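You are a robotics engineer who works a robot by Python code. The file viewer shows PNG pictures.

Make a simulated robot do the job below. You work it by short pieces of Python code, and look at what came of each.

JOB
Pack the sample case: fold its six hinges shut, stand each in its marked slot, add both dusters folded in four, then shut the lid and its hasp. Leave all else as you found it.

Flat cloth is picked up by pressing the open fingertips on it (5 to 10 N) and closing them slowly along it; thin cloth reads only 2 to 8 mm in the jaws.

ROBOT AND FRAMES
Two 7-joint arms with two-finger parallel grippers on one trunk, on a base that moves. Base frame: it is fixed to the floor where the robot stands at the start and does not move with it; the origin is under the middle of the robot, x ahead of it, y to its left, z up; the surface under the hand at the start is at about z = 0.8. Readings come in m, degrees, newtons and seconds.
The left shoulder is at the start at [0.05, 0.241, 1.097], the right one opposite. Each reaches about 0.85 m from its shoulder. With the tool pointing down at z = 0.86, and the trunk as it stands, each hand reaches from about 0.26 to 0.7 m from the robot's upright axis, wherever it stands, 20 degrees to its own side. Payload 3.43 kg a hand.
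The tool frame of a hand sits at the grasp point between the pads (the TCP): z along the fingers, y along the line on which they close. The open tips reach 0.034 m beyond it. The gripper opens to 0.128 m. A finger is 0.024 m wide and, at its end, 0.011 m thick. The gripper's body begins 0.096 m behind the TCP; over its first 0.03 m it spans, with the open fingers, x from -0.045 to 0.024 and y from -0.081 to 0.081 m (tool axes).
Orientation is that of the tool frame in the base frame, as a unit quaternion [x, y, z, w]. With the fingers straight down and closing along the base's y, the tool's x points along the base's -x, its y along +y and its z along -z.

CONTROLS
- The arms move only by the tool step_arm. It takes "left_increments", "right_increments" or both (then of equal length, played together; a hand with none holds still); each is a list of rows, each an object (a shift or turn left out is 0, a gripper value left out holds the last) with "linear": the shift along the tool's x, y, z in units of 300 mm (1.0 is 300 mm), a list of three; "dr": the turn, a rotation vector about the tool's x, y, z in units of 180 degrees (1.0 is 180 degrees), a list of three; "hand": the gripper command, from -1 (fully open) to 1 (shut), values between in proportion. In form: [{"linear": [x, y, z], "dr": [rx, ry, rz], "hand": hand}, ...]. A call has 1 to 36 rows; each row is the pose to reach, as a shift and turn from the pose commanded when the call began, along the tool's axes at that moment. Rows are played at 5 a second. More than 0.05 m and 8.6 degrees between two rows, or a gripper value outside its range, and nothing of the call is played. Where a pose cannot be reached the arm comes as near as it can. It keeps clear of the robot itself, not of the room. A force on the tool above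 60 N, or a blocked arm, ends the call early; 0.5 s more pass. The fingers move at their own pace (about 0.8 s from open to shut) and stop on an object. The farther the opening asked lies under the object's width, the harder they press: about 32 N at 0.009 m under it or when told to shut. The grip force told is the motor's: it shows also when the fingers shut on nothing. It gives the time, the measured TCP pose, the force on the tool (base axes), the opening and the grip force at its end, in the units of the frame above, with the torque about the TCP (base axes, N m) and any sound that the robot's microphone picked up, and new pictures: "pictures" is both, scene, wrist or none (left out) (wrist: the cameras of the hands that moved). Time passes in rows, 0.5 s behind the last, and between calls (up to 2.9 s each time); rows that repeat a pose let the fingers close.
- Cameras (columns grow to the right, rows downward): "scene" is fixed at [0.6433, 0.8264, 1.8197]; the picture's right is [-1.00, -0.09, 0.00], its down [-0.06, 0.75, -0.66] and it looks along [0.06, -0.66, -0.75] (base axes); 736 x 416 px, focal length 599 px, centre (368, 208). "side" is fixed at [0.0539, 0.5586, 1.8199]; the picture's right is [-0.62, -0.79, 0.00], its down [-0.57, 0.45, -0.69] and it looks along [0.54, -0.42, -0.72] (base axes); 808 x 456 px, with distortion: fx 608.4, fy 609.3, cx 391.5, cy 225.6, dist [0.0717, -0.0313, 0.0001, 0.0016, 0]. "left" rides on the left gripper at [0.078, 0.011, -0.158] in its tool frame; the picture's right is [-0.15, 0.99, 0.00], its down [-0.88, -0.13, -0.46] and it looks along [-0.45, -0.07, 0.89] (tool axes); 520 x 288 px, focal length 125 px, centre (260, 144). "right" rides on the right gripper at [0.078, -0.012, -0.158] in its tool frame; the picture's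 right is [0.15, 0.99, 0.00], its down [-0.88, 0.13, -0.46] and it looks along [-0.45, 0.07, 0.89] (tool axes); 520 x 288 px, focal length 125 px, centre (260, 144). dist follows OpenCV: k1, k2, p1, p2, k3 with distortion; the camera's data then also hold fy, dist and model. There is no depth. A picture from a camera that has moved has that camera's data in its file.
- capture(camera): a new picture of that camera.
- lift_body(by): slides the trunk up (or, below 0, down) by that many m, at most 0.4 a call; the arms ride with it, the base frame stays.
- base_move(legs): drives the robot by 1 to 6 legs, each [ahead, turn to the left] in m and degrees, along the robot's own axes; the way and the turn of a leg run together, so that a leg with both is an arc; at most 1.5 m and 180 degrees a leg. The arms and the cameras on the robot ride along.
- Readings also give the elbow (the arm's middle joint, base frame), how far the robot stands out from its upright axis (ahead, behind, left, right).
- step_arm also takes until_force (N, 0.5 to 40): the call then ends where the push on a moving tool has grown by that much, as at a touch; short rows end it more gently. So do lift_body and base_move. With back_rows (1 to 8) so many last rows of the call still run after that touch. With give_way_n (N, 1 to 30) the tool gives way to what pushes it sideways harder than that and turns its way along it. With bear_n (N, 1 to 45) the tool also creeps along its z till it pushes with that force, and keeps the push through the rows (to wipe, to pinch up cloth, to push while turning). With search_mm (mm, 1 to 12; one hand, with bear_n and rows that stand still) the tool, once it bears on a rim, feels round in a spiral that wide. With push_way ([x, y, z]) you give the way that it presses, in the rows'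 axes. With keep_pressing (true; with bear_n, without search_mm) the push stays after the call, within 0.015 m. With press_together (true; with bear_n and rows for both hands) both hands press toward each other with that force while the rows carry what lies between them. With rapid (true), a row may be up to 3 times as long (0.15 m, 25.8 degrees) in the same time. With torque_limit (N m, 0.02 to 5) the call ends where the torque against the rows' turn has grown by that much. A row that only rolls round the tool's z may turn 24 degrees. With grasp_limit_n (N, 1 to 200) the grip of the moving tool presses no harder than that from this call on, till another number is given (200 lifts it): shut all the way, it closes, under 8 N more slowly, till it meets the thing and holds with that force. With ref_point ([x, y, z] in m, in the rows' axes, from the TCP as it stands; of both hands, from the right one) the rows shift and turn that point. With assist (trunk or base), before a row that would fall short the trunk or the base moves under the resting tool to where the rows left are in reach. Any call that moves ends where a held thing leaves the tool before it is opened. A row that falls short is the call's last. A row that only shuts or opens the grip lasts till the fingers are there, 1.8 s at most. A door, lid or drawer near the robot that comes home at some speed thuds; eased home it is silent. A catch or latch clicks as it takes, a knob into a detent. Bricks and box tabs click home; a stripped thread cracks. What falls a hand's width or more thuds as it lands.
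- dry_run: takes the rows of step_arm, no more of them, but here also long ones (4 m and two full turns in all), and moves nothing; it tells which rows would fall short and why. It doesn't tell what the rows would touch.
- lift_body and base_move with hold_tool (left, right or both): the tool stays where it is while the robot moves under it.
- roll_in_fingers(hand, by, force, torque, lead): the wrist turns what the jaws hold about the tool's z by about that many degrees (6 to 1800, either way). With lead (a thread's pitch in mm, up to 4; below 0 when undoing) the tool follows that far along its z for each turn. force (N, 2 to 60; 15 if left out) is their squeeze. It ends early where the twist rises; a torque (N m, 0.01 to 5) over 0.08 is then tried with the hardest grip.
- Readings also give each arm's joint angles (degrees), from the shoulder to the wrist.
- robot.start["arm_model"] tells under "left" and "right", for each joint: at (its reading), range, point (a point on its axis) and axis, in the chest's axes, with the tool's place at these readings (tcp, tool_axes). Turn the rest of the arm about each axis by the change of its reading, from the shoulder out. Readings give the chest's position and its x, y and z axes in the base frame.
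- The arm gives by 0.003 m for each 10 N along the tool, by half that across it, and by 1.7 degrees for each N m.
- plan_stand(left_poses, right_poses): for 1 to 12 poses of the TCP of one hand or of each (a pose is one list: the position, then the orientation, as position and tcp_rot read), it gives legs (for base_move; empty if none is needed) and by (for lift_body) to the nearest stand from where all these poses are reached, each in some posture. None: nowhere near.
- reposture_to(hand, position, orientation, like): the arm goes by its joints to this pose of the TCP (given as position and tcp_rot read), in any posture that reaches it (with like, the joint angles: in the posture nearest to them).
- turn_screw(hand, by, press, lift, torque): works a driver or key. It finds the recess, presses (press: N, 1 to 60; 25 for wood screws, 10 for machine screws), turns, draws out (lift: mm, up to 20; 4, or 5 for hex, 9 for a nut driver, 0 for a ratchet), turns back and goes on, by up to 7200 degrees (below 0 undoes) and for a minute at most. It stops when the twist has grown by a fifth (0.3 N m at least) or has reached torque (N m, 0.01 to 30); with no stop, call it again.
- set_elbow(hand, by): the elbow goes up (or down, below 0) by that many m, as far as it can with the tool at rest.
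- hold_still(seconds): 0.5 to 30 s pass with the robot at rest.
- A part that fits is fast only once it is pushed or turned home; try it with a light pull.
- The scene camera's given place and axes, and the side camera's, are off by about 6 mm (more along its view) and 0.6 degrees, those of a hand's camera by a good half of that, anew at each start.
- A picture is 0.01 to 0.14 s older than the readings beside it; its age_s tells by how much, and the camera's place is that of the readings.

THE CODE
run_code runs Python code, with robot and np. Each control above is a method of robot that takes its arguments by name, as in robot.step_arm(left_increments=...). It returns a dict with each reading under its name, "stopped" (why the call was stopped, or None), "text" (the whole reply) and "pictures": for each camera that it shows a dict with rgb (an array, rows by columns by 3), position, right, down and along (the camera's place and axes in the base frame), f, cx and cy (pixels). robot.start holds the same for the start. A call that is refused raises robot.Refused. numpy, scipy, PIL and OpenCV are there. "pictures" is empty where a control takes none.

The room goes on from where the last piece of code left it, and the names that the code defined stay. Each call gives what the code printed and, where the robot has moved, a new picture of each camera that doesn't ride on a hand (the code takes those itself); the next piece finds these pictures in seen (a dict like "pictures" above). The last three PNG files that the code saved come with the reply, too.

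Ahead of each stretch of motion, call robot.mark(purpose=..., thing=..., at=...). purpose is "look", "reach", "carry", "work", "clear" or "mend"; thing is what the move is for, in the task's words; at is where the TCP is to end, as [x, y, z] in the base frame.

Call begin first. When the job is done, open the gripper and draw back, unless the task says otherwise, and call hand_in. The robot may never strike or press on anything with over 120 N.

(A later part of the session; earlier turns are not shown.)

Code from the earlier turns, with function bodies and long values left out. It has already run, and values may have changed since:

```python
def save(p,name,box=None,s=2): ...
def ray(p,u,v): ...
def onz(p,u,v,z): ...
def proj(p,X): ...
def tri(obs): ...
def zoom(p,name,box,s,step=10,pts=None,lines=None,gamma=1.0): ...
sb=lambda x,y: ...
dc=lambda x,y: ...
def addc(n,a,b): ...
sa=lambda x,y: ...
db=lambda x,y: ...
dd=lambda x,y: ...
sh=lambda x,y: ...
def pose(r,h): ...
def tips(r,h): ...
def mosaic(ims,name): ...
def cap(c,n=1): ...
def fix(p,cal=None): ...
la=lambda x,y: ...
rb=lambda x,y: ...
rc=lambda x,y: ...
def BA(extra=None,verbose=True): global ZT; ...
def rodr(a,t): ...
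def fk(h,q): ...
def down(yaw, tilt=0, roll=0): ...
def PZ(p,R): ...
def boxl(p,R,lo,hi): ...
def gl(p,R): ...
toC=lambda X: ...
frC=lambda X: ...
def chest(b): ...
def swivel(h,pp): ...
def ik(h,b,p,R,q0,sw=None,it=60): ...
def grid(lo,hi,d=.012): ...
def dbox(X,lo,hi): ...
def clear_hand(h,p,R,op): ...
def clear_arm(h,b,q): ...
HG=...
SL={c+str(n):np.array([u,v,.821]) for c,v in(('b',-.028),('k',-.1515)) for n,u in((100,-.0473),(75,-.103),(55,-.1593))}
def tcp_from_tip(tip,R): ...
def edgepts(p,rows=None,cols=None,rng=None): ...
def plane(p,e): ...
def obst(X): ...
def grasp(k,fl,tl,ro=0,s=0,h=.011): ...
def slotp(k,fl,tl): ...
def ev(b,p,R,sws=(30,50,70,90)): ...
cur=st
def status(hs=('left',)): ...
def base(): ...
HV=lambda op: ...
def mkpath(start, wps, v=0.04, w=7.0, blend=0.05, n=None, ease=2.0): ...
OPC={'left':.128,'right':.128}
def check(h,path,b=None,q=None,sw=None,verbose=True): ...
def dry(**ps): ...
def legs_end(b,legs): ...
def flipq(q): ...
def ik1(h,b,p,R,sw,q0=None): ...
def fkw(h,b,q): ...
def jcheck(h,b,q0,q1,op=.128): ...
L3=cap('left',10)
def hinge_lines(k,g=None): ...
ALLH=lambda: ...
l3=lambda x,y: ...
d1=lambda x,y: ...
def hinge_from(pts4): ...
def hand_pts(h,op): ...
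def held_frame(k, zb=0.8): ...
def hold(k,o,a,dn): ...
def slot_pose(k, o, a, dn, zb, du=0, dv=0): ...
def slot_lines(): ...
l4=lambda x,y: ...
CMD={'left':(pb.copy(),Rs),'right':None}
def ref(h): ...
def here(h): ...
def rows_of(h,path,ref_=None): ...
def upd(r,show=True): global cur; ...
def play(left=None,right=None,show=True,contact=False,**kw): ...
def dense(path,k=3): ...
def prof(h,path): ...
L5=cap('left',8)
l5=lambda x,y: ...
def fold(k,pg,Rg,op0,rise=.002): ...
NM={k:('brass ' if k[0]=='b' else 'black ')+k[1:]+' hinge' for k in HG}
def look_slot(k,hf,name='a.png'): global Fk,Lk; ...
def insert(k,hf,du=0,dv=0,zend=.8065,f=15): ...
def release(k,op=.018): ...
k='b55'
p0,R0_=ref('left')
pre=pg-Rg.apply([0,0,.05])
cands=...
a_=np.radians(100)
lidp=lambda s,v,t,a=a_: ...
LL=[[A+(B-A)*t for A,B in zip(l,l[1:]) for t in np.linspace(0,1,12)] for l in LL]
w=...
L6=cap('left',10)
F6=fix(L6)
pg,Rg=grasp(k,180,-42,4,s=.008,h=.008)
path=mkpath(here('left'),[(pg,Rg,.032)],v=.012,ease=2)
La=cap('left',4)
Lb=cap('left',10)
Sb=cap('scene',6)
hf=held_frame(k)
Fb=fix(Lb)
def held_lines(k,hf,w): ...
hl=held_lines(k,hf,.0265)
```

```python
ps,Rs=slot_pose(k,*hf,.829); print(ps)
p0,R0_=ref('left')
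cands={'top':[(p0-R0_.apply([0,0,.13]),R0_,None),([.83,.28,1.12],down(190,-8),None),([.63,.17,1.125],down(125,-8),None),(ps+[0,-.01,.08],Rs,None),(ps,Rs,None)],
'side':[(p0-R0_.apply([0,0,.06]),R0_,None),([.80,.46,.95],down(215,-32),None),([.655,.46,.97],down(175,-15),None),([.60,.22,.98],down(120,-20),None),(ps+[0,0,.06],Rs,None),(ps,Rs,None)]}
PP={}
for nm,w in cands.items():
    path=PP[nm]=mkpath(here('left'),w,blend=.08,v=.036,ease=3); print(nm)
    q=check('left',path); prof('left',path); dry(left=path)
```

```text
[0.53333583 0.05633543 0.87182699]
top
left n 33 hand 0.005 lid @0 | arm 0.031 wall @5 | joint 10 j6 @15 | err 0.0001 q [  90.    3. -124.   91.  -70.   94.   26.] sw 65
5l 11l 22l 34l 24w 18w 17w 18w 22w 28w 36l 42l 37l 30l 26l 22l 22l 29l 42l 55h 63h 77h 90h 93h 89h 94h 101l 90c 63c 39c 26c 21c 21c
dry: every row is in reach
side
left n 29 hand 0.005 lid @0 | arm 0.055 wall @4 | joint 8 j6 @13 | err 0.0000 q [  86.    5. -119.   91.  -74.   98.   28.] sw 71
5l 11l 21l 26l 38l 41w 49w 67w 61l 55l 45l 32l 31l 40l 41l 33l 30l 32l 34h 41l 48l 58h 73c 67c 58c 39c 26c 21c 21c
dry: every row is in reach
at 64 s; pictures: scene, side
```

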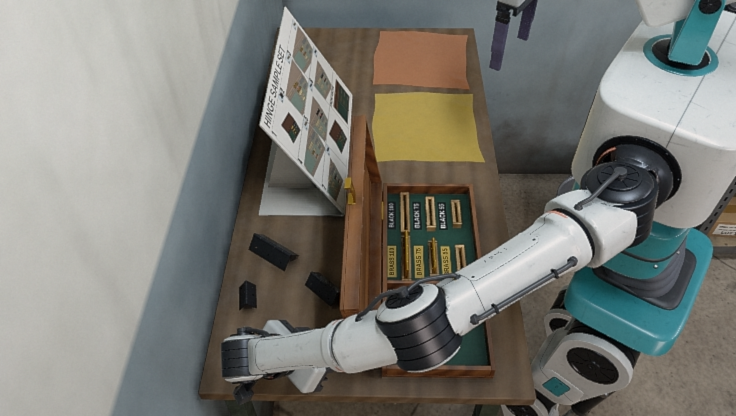

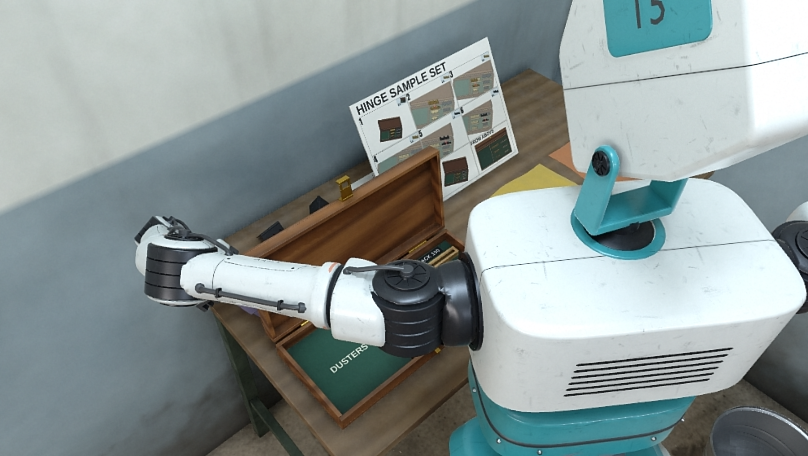

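```python
robot.mark(purpose='carry',thing=NM[k],at=(ps-[0,0,.02]).tolist())
play(left=PP['side']); status()
look_slot(k,hf)
Sb=cap('scene',8); hl=held_lines(k,hf,.0265)+slot_lines()
mosaic([zoom(fix(Sb),None,(440,225,485,285),15,gamma=.7,step=5),zoom(fix(Sb),None,(440,225,485,285),15,gamma=.7,lines=hl,step=5)],'c.png')
```

```text
left [0.533, 0.0561, 0.8724] F [-1.4, -0.7, 0.4] T [0.04, -0.17, 0.03] op 0.0051 grip 32.0 q [85.9, 5.3, -118.0, 91.0, -74.5, 98.6, 27.7] sw 72
t 70.0 base [0.215, 0.0976, -30.4] chest [0.2122, 0.102, 1.2234]
(238, 94, 278, 164)
at 70 s; pictures: scene, side, a.png, b.png, c.png
```

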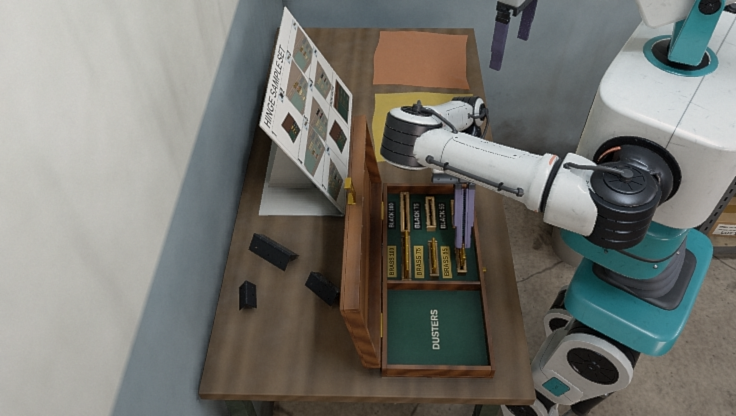

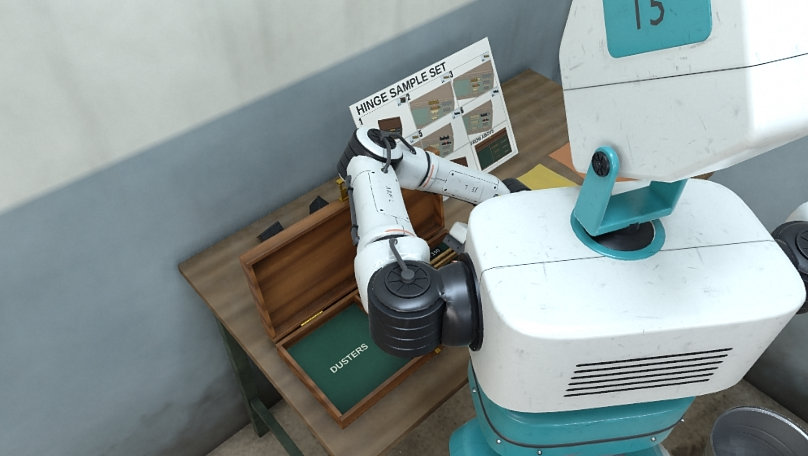

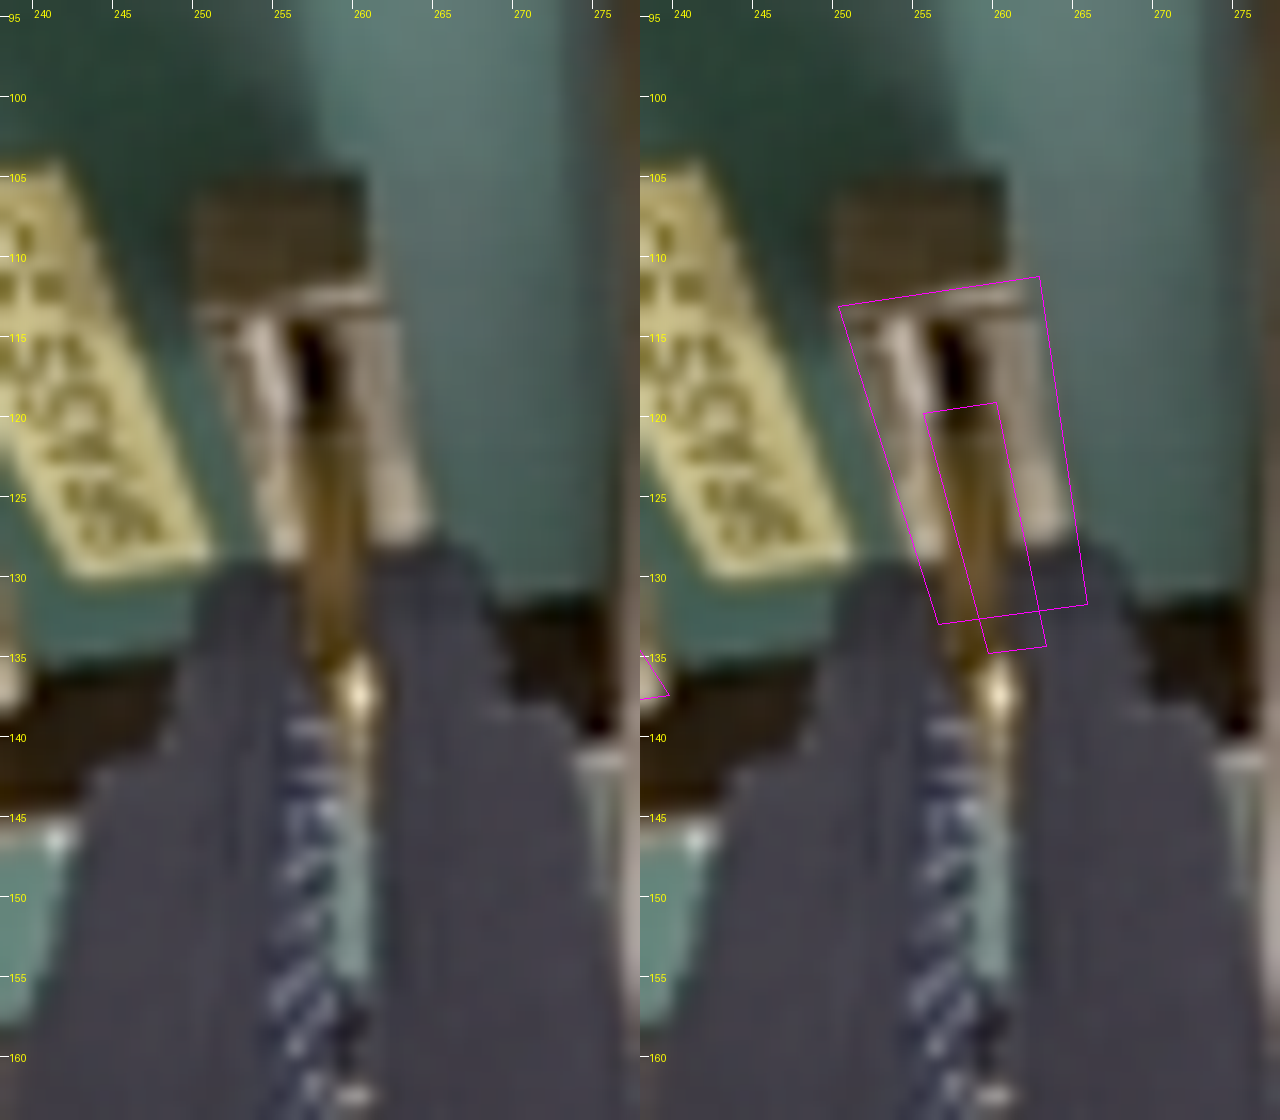

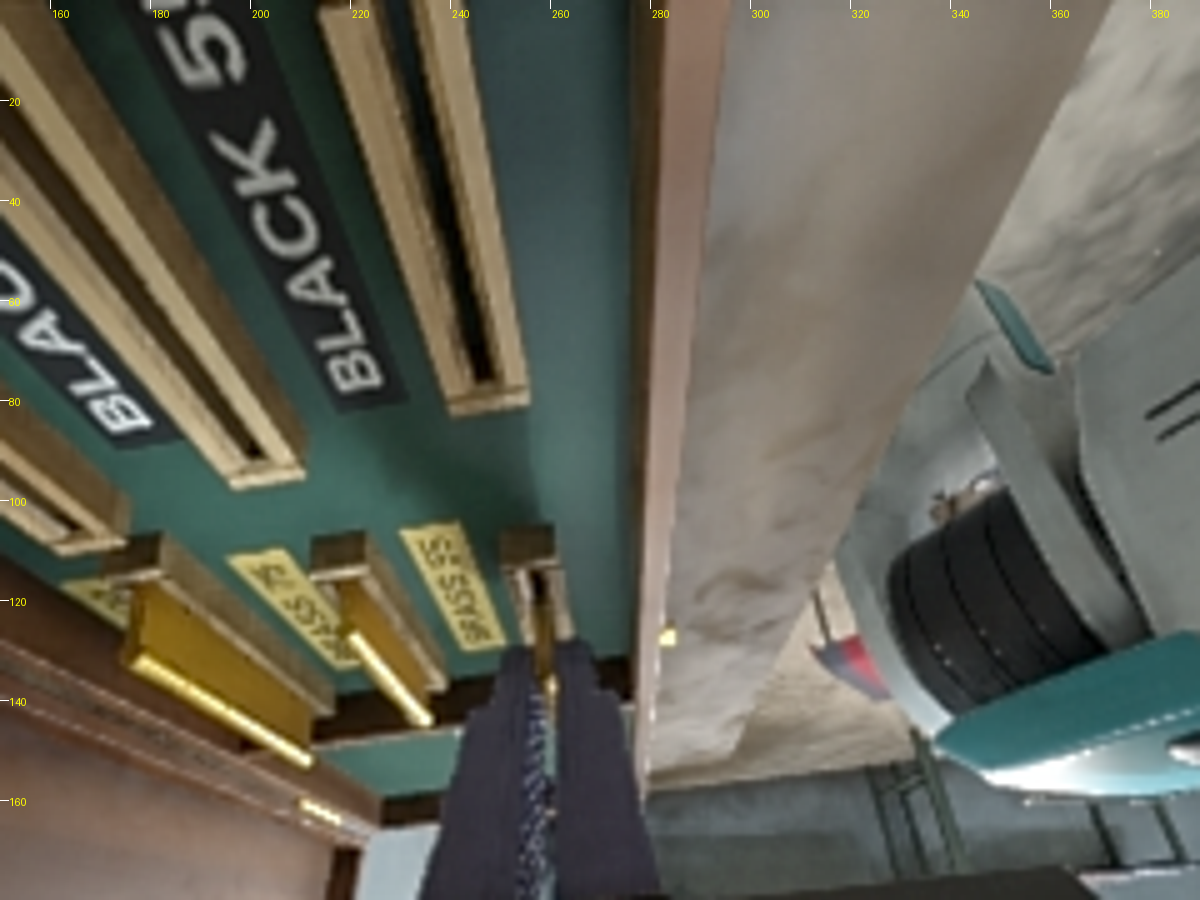

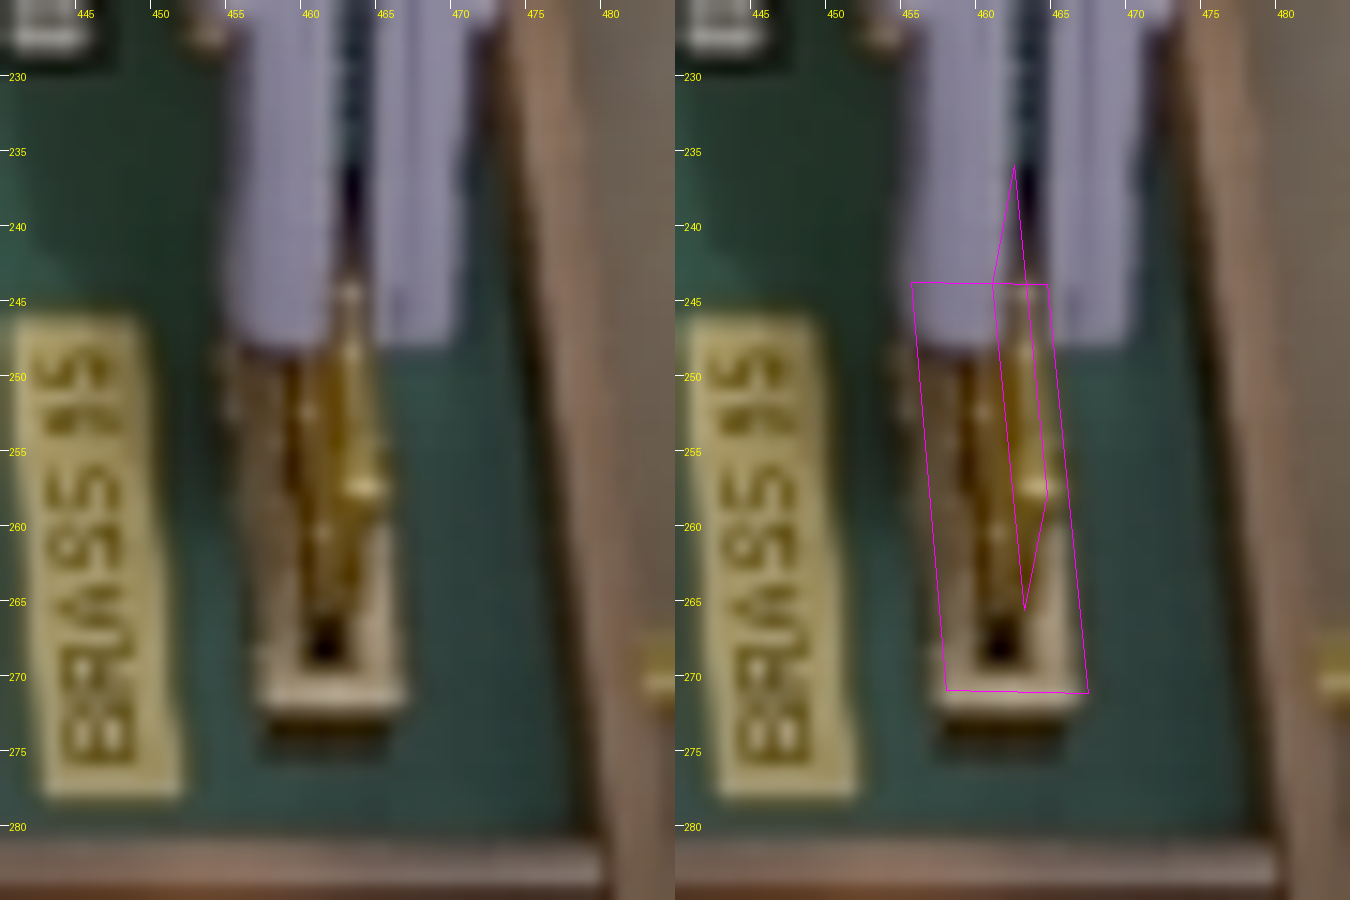

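```python
insert(k,hf,0,0,.8085,12)
```

```text
STOPPED: stopped in row 7 (left hand): the force on the tool changed by as much as was asked; the c
left [0.534, 0.0559, 0.8613] F [-1.0, -0.2, 1.7] T [-0.03, -0.02, 0.1] op 0.0051 grip 31.9 q [84.6, 4.9, -118.7, 89.6, -75.5, 98.0, 27.1] sw 72
t 71.9 base [0.215, 0.0976, -30.4] chest [0.2121, 0.102, 1.2232]
bottom [ 6.000e-04 -5.000e-04  8.185e-01]
at 72 s; pictures: scene, side, a.png
```

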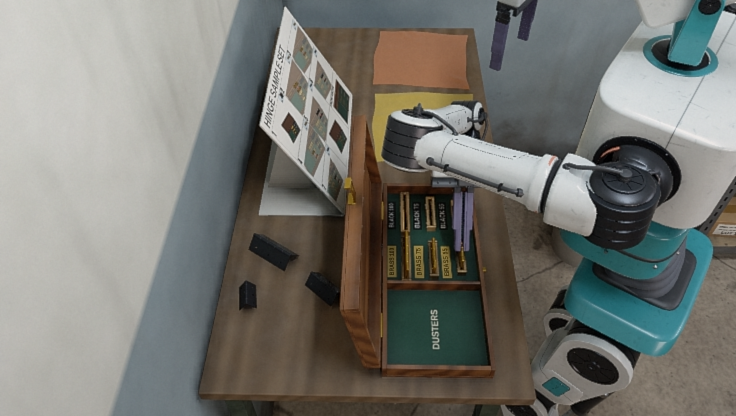

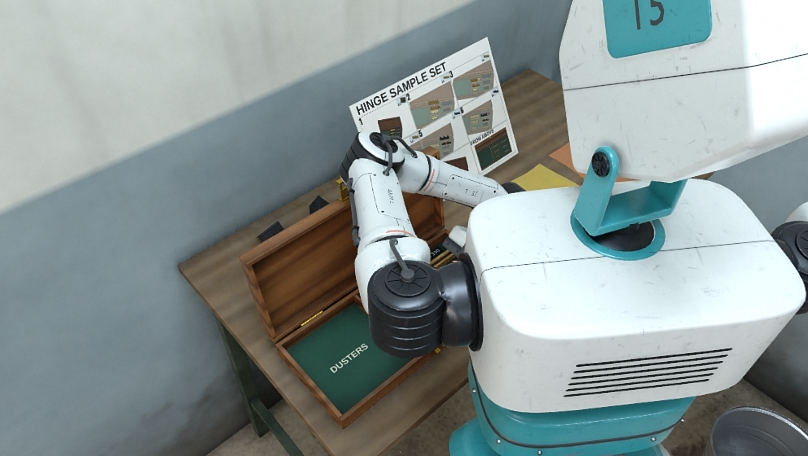

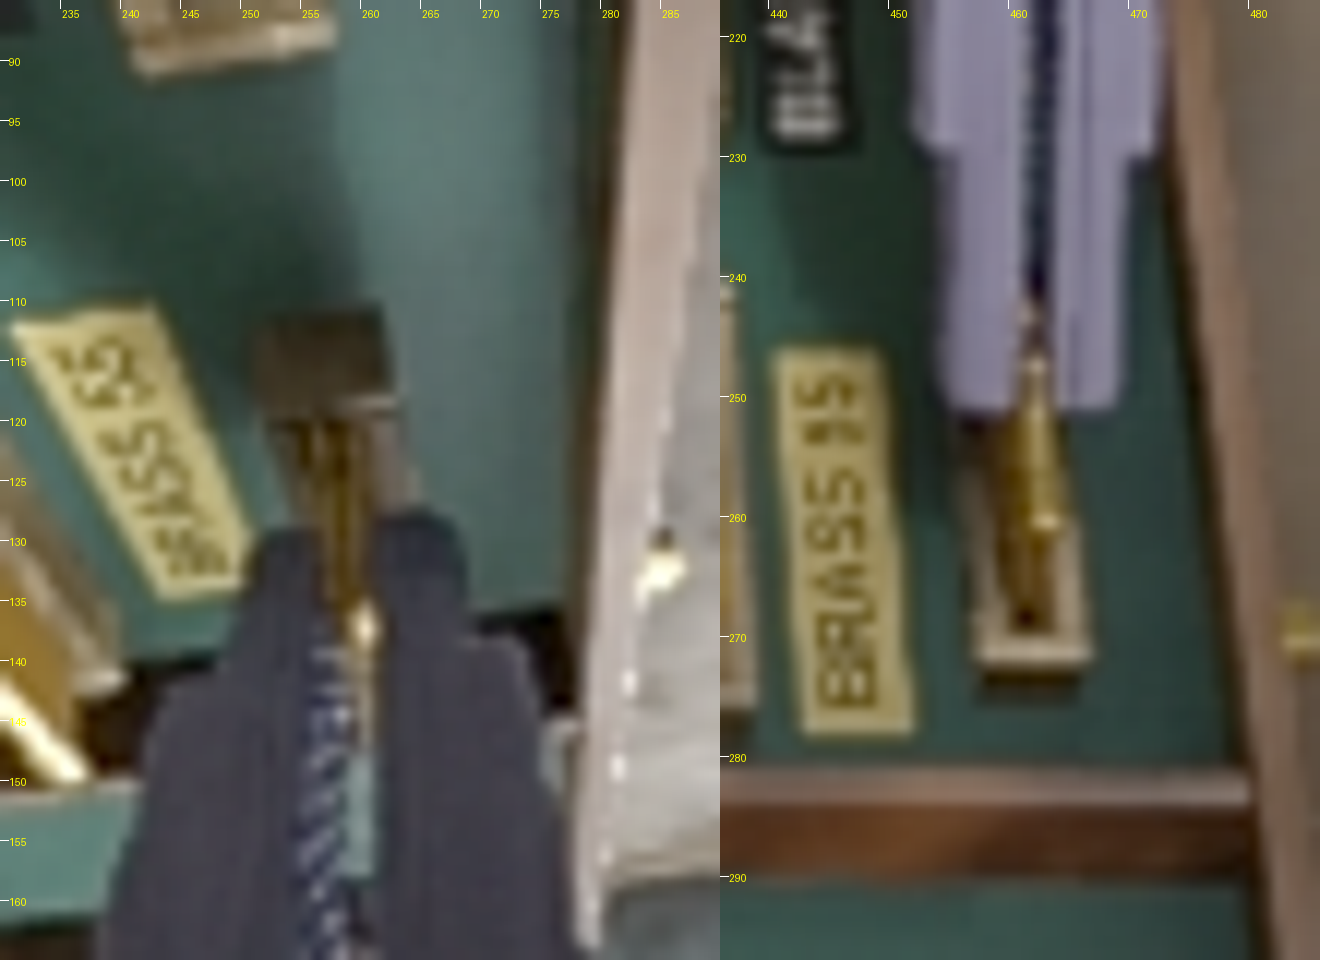

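```python
def insert2(k,hf,du,dv,zend,f=15,z0=.8185):
    pa,Rs=slot_pose(k,*hf,z0,du,dv); pb,_=slot_pose(k,*hf,zend,du,dv)
    path=[(pa,Rs,0)]+mkpath((pa,Rs,0),[(pb,Rs,None)],v=.0018,ease=0)
    r=play(left=path,until_force=f,contact=True); status()
    p,R=pose(cur,'left'); print('bottom',(toC(p+R.apply(hf[0]))-SL[k]+[0,0,.821]).round(4))
    Ld=cap('left',8); Sd=cap('scene',6); u,v=proj(fix(Sd),frC(SL[k]))[0].astype(int)
    mosaic([zoom(fix(Ld),None,(230,85,290,165),12,gamma=.7,step=5),zoom(fix(Sd),None,(u-25,v-40,u+25,v+40),12,gamma=.7)],'a.png')
insert2(k,hf,-.0006,0,.8085,15)
```

```text
STOPPED: stopped in row 6 (left hand): the force on the tool changed by as much as was asked; the c
left [0.5335, 0.0561, 0.8606] F [1.0, 0.1, 0.3] T [-0.03, -0.1, -0.04] op 0.0051 grip 31.9 q [84.5, 4.6, -118.9, 89.6, -75.7, 98.0, 27.7] sw 72
t 73.6 base [0.215, 0.0976, -30.4] chest [0.2122, 0.1019, 1.2232]
bottom [ 5.000e-04 -2.000e-04  8.178e-01]
at 74 s; pictures: scene, side, a.png
```

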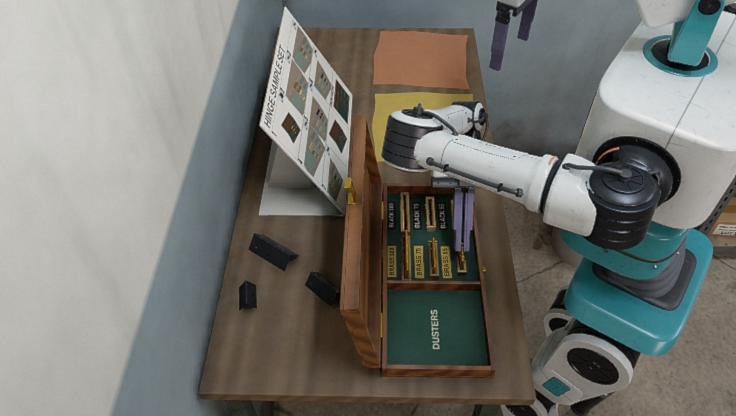

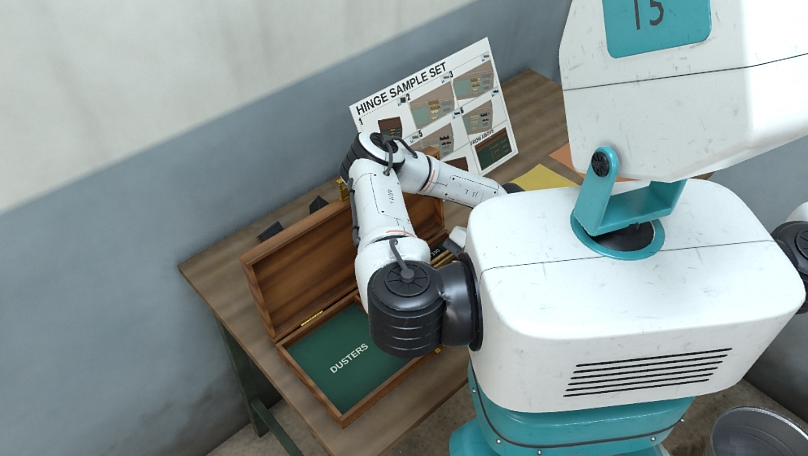

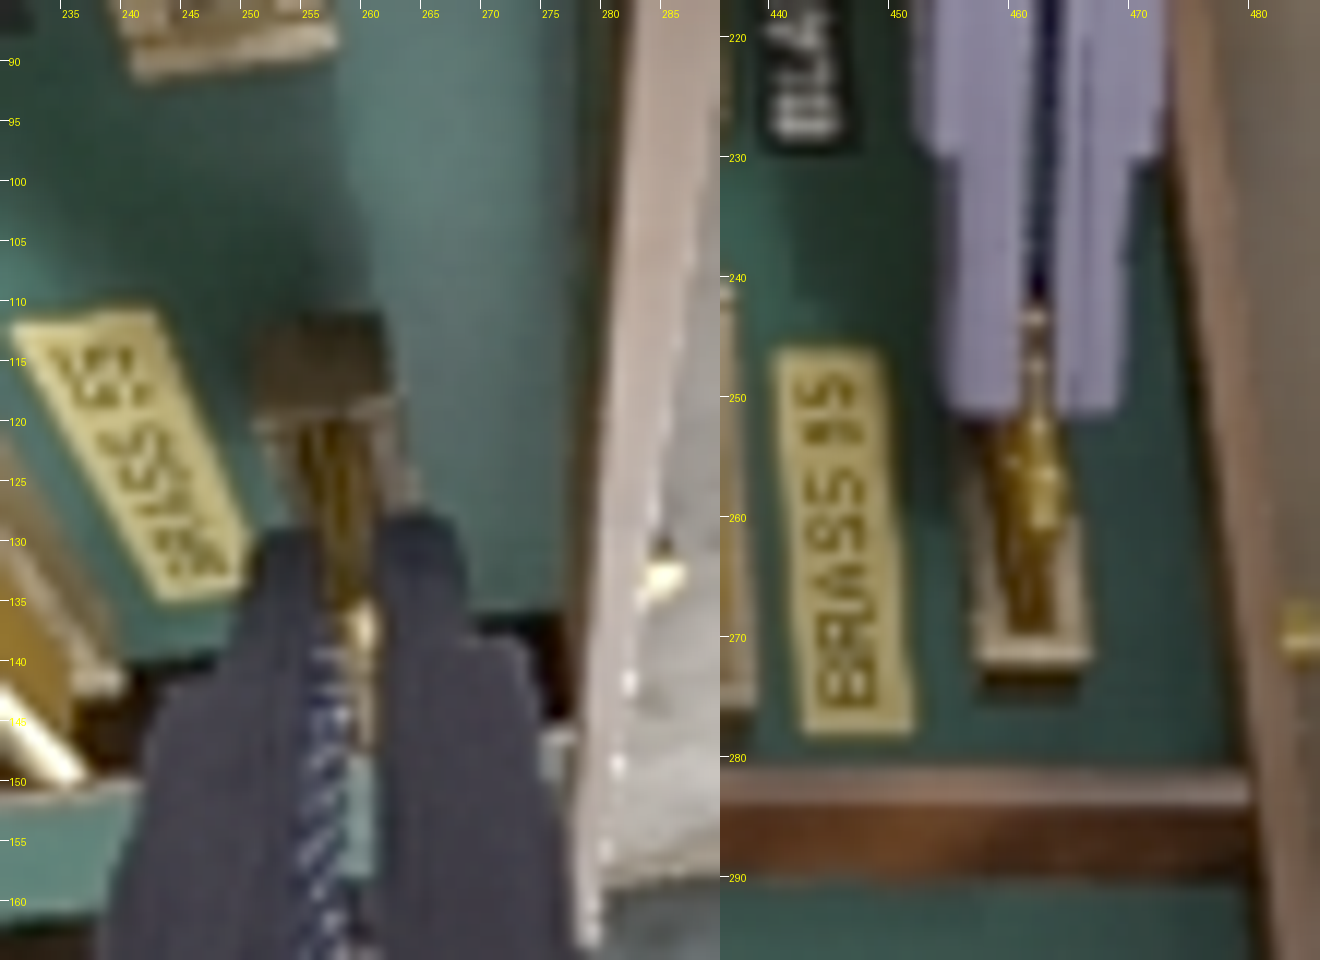

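```python
robot.mark(purpose='mend',thing=NM[k],at=slot_pose(k,*hf,.811,0,.0025)[0].tolist())
insert2(k,hf,.0003,.0025,.8085,13,z0=.8195)
```

```text
left [0.5332, 0.0582, 0.8541] F [2.0, 0.3, 7.3] T [-0.08, -0.24, 0.18] op 0.0051 grip 31.8 q [83.6, 4.8, -119.2, 88.9, -76.0, 97.6, 26.7] sw 72
t 75.5 base [0.215, 0.0976, -30.4] chest [0.212, 0.102, 1.2235]
bottom [-3.000e-04  2.000e-03  8.114e-01]
at 76 s; pictures: scene, side, a.png
```

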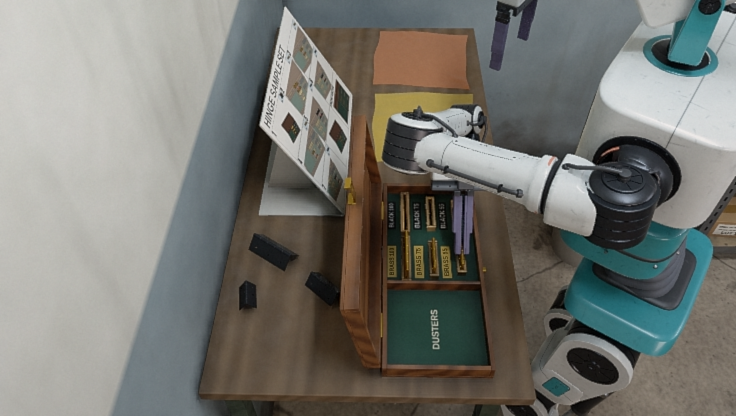

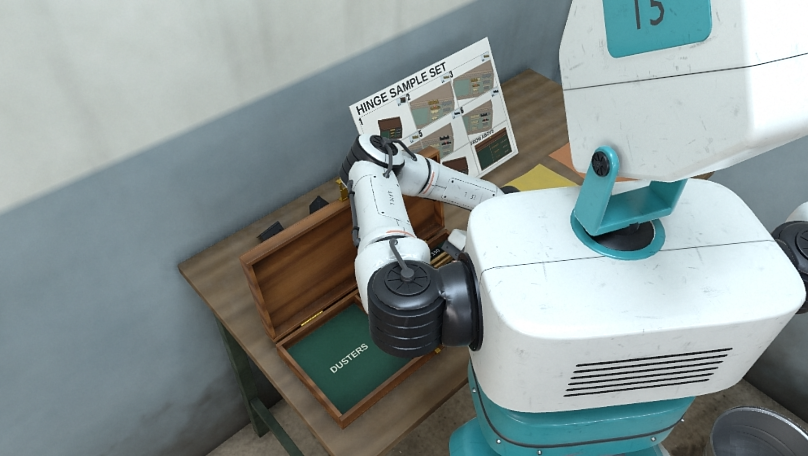

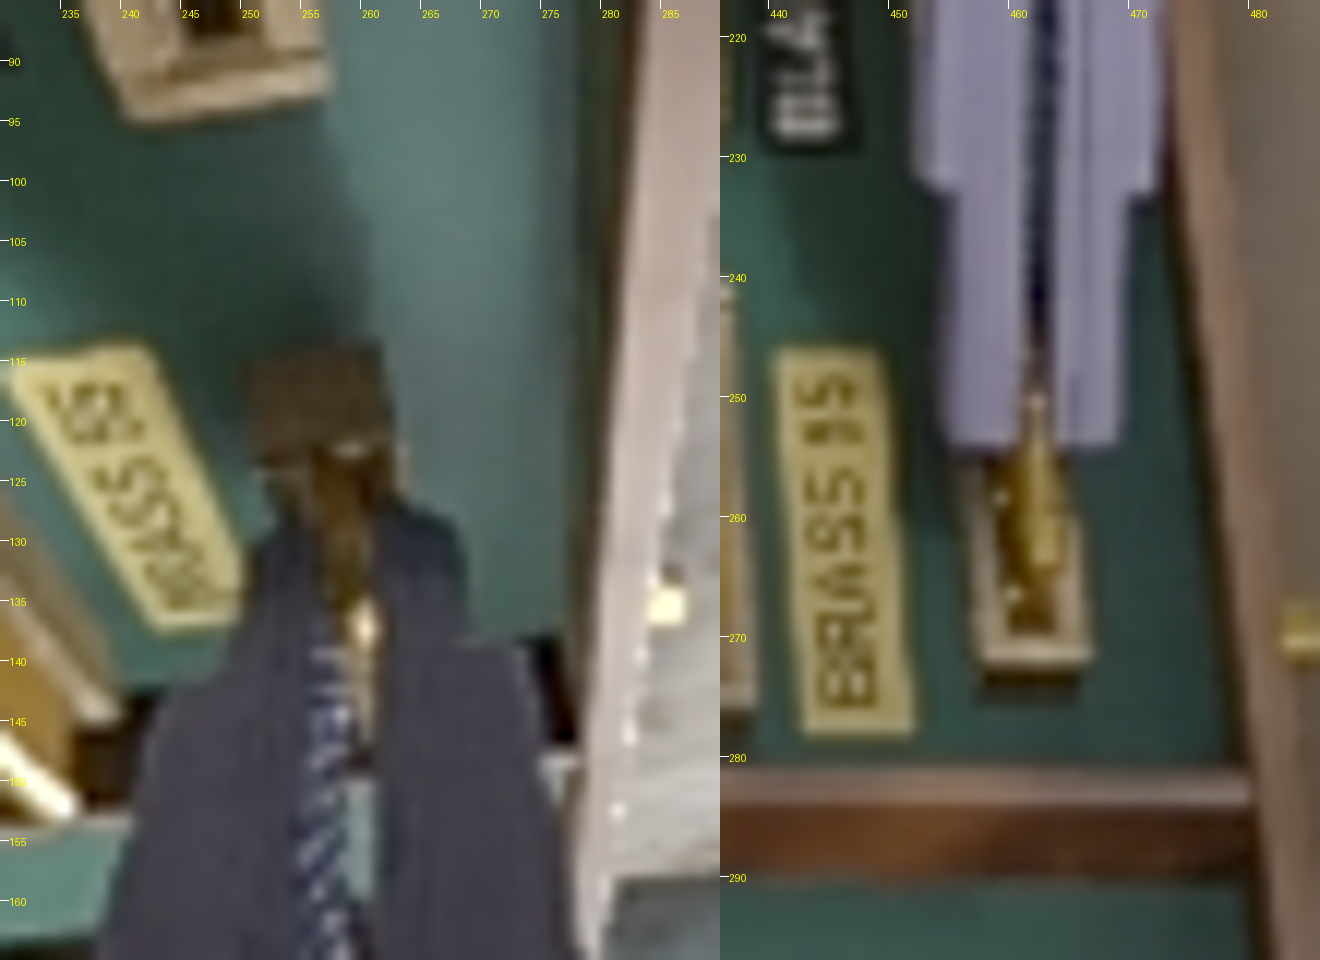

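```python
release(k)
```

```text
left [0.5309, 0.0581, 0.8553] F [-0.8, -0.1, 1.6] T [-0.16, -0.02, 0.03] op 0.0179 grip 0.0 q [83.9, 5.0, -119.0, 89.9, -76.0, 97.2, 27.4] sw 72
t 76.4 base [0.2149, 0.0976, -30.4] chest [0.2123, 0.1019, 1.2233]
at 76 s; pictures: scene, side, a.png
```

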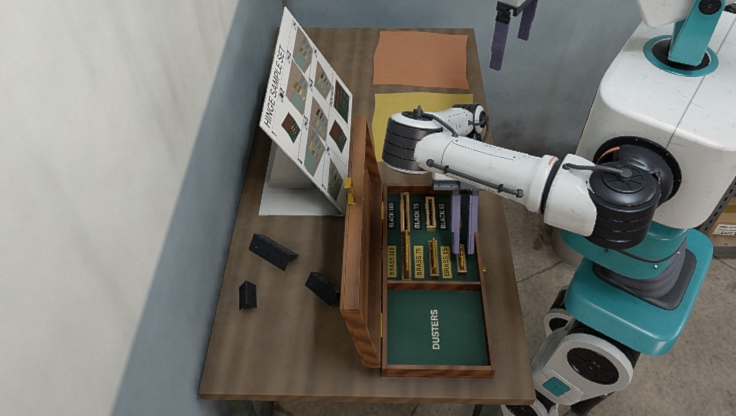

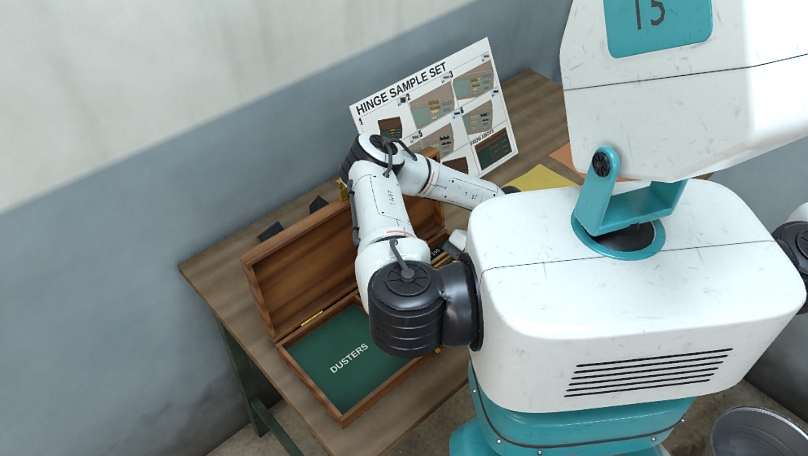

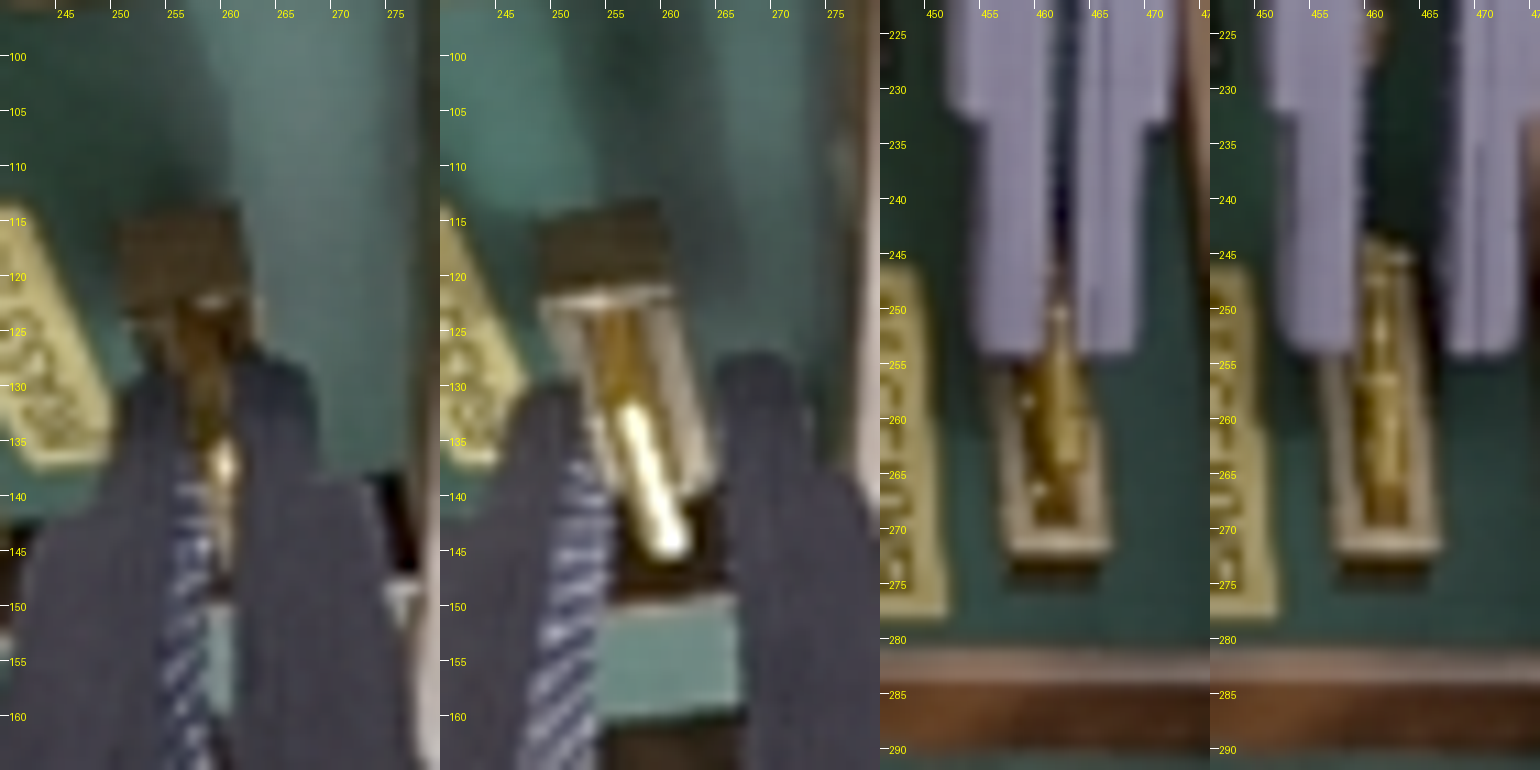

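```python
def play(left=None,right=None,show=True,contact=False,**kw):
    ps={h:p for h,p in(('left',left),('right',right)) if p is not None}
    n=len(next(iter(ps.values()))); k=int(np.ceil(n/36)); cuts=np.linspace(0,n,k+1).astype(int)
    for a_,b_ in zip(cuts,cuts[1:]):
        st_={h:here(h) for h in ps}
        r=upd(robot.step_arm(**{h+'_increments':rows_of(h,p[a_:b_]) for h,p in ps.items()},**kw),show)
        for h,p in ps.items():
            OPC[h]=p[b_-1][2]; CMD[h]=p[b_-1][:2]; m=pose(cur,h)
            dev=np.linalg.norm(m[0]-CMD[h][0]); da=np.degrees((m[1].inv()*CMD[h][1]).magnitude())
            if any(x in kw for x in('bear_n','give_way_n')): CMD[h]=None
            elif r['stopped']:
                dn_=dense([st_[h]]+p[a_:b_],20); i=np.argmin([np.linalg.norm(x[0]-m[0])+.05*(x[1].inv()*m[1]).magnitude() for x in dn_])
                CMD[h]=dn_[i][:2] if np.linalg.norm(dn_[i][0]-m[0])<.003 else None; OPC[h]=dn_[i][2]
            elif not contact and (dev>.0013 or da>.8):
                print(h,'off target by',(m[0]-CMD[h][0]).round(4),round(da,1)); CMD[h]=None
        if r['stopped']: break
    return r
CMD['left']=None
k='k100'
pg,Rg=grasp(k,180,6,0,h=.0115); print(pg,clear_hand('left',pg,Rg,.05))
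p0,R0_=ref('left'); pre=pg+[0,0,.045]
w=[(p0+[0,-.012,.035],R0_,.018),([.61,.10,1.135],down(105,-5),.04),([.87,.10,1.145],down(145,8),.056),(pg+[-.005,0,.12],Rg,.056),(pre,Rg,.056)]
path=mkpath(here('left'),w,blend=.08,v=.038,ease=2.5)
q=check('left',path); prof('left',path); check('left',mkpath((pre,Rg,.056),[(pg,Rg,.05)],v=.01),q=q); dry(left=path)
```

```text
[0.92140678 0.09115006 0.84656809] (np.float64(0.034184792540599855), 'wall')
left n 25 hand 0.009 case @0 | arm 0.059 hasp @24 | joint 14 j6 @10 | err 0.0001 q [  87.   36. -105.   53.  -84.   69.   18.] sw 76
9c 17c 51c 85c 101l 109l 108l 93h 73h 47h 27h 27h 28h 35h 44h 62h 81h 72w 61w 50w 42w 37w 35w 34w 34w
left n 7 hand 0.034 wall @0 | arm 0.032 hasp @6 | joint 42 j3 @4 | err 0.0001 q [  82.   34. -105.   49.  -84.   65.   16.] sw 74
dry: every row is in reach
at 76 s; pictures: scene, side
```

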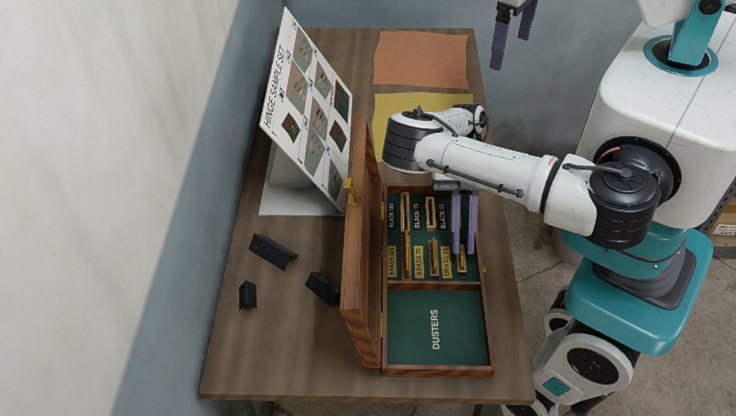

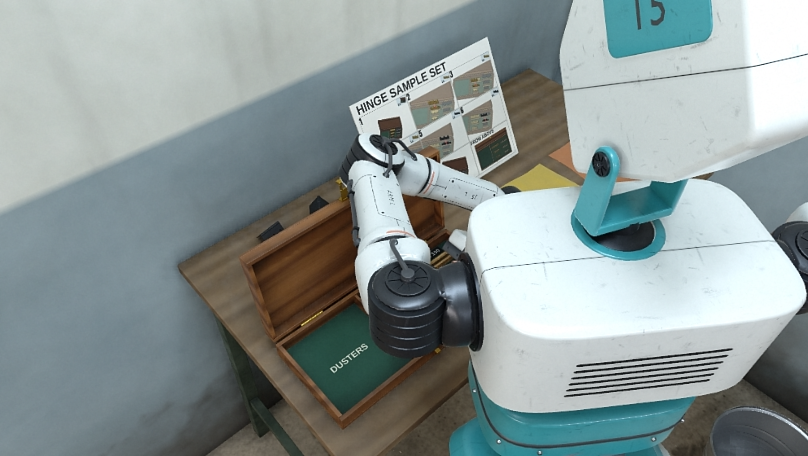

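```python
w=[(p0+[0,-.012,.035],R0_,.018),([.61,.10,1.14],down(105,-5),.04),([.87,.10,1.15],down(145,8),.056),(pg+[-.005,0,.12],Rg,.056),(pg,Rg,.052)]
path=mkpath(here('left'),w,blend=.08,v=.038,ease=3)
q=check('left',path)
robot.mark(purpose='reach',thing=NM[k],at=pg.tolist())
play(left=path); status()
La=cap('left',6); Fa=fix(La)
mosaic([zoom(Fa,None,(225,85,295,175),10,gamma=.6),zoom(Fa,None,(225,85,295,175),10,gamma=.6,lines=hinge_lines(k))],'a.png')
```

```text
left n 27 hand 0.009 case @0 | arm 0.032 hasp @26 | joint 14 j6 @10 | err 0.0001 q [  82.   34. -105.   49.  -84.   65.   16.] sw 74
left off target by [ 0.0006 -0.0007 -0.0017] 0.4
left [0.922, 0.0905, 0.8449] F [-0.7, -1.7, 0.6] T [0.31, -0.01, 0.05] op 0.0538 grip 0.0 q [80.8, 33.2, -104.2, 47.3, -84.0, 65.1, 14.8] sw 75
t 82.2 base [0.215, 0.0976, -30.4] chest [0.2122, 0.102, 1.2243]
at 82 s; pictures: scene, side, a.png
```

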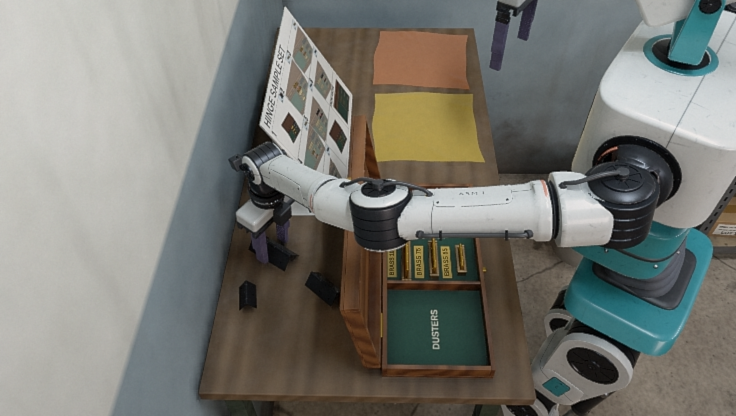

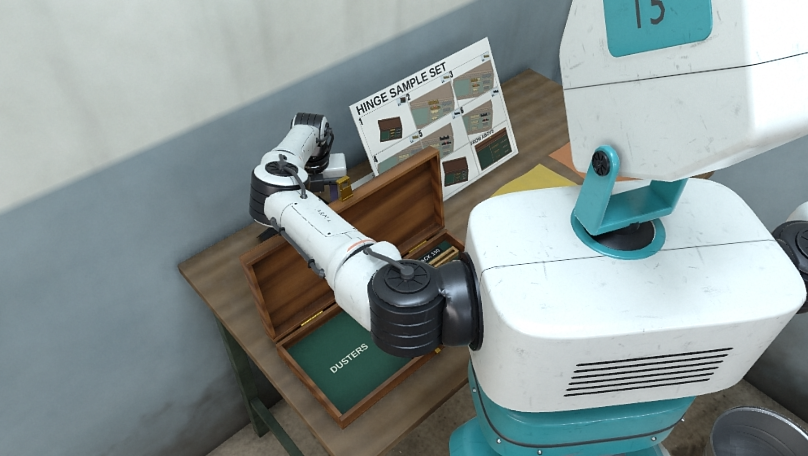

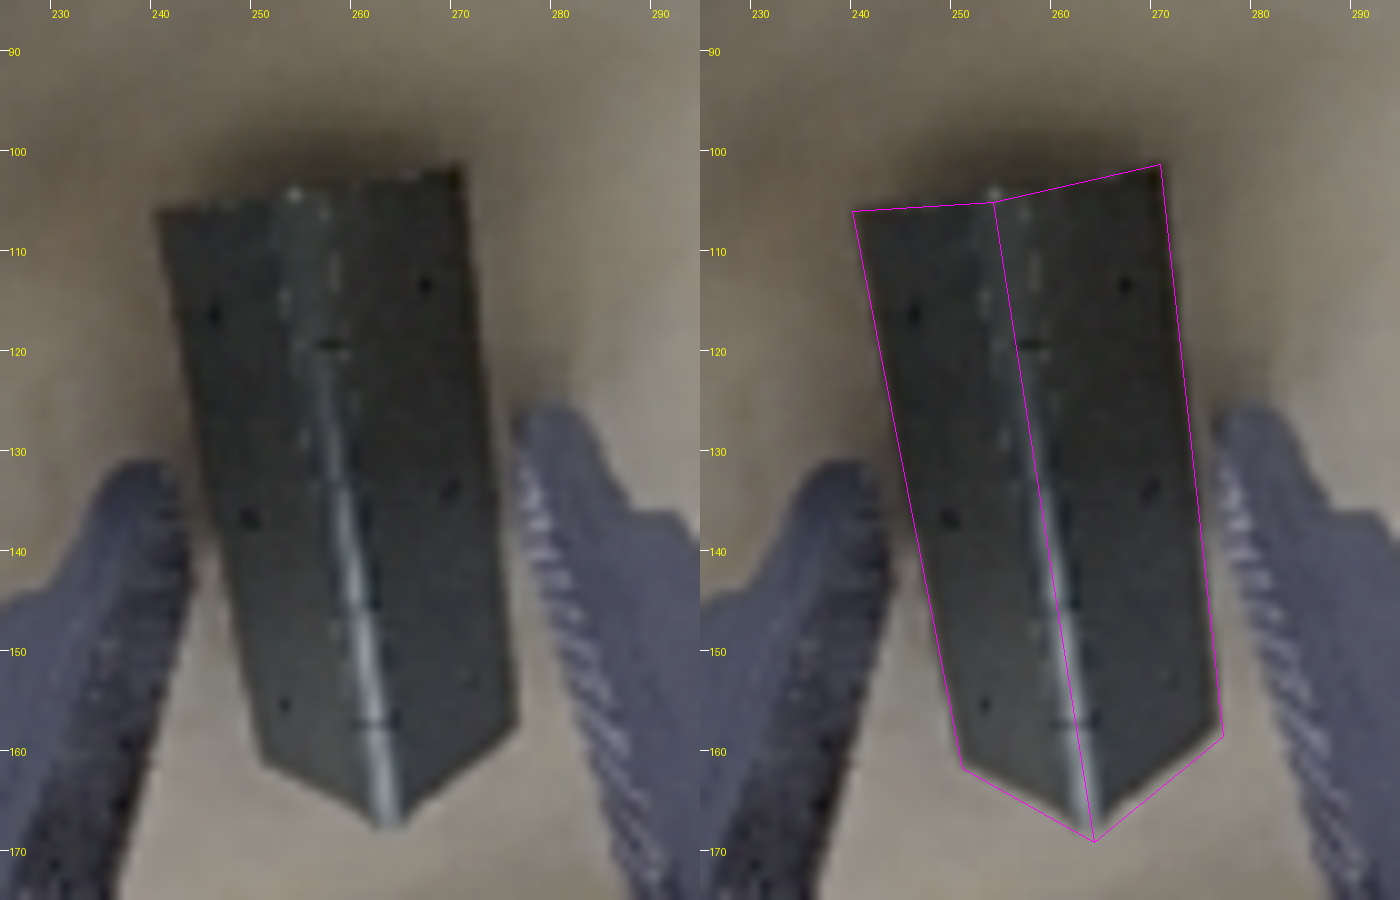

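```python
fold(k,pg,Rg,.052,.002)
Lb=cap('left',10); Sb=cap('scene',6); Fb=fix(Lb)
hf=held_frame(k); print(hf); hold(k,*hf); o,a,dn=hf
hl=held_lines(k,hf,.037); print(proj(Fb,np.array(hl[0])).round(1))
mosaic([zoom(Fb,None,(240,90,280,175),10,gamma=.6),zoom(Fb,None,(240,90,280,175),10,gamma=.6,lines=hl),zoom(fix(Sb),None,(240,215,305,280),12,gamma=.6,lines=hl)],'a.png')
ps,Rs=slot_pose(k,*hf,.829); print(ps)
p0,R0_=ref('left')
w=[(p0+[-.005,0,.12],R0_,None),([.86,.085,1.135],down(140,8),None),([.70,-.0,1.135],down(110,6),None),([.615,-.02,1.09],Rs,None),(ps+[-.025,0,.08],Rs,None),(ps,Rs,None)]
path=mkpath(here('left'),w,blend=.08,v=.038,ease=3)
q=check('left',path); prof('left',path); dry(left=path)
```

```text
left [0.9216, 0.091, 0.8481] F [-0.3, -1.6, 0.4] T [0.19, 0.14, -0.14] op 0.007 grip 32.3 q [81.3, 33.8, -104.4, 48.8, -84.5, 65.1, 16.0] sw 75
t 84.8 base [0.215, 0.0976, -30.4] chest [0.2123, 0.1019, 1.2243]
(array([-0.00173675,  0.        ,  0.04818251]), array([0.99451598, 0.        , 0.10458478]), array([-0.10458478,  0.        ,  0.99451598]))
[[264.2 159. ]
 [255.9 103.3]
 [254.5 104.9]
 [264.5 170. ]
 [264.2 159. ]]
[ 0.65048144 -0.02675805  0.87709991]
left n 24 hand 0.015 case @23 | arm 0.036 hasp @0 | joint 22 j6 @10 | err 0.0000 q [  88.   33. -108.  103.  -98.   66.   16.] sw 79
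34w 35w 36w 39w 47w 58w 63c 60c 43h 28h 26h 35h 51h 51l 62l 87l 100l 92l 60l 37l 27l 16c 14c 14c
dry: every row is in reach
at 85 s; pictures: scene, side, a.png
```

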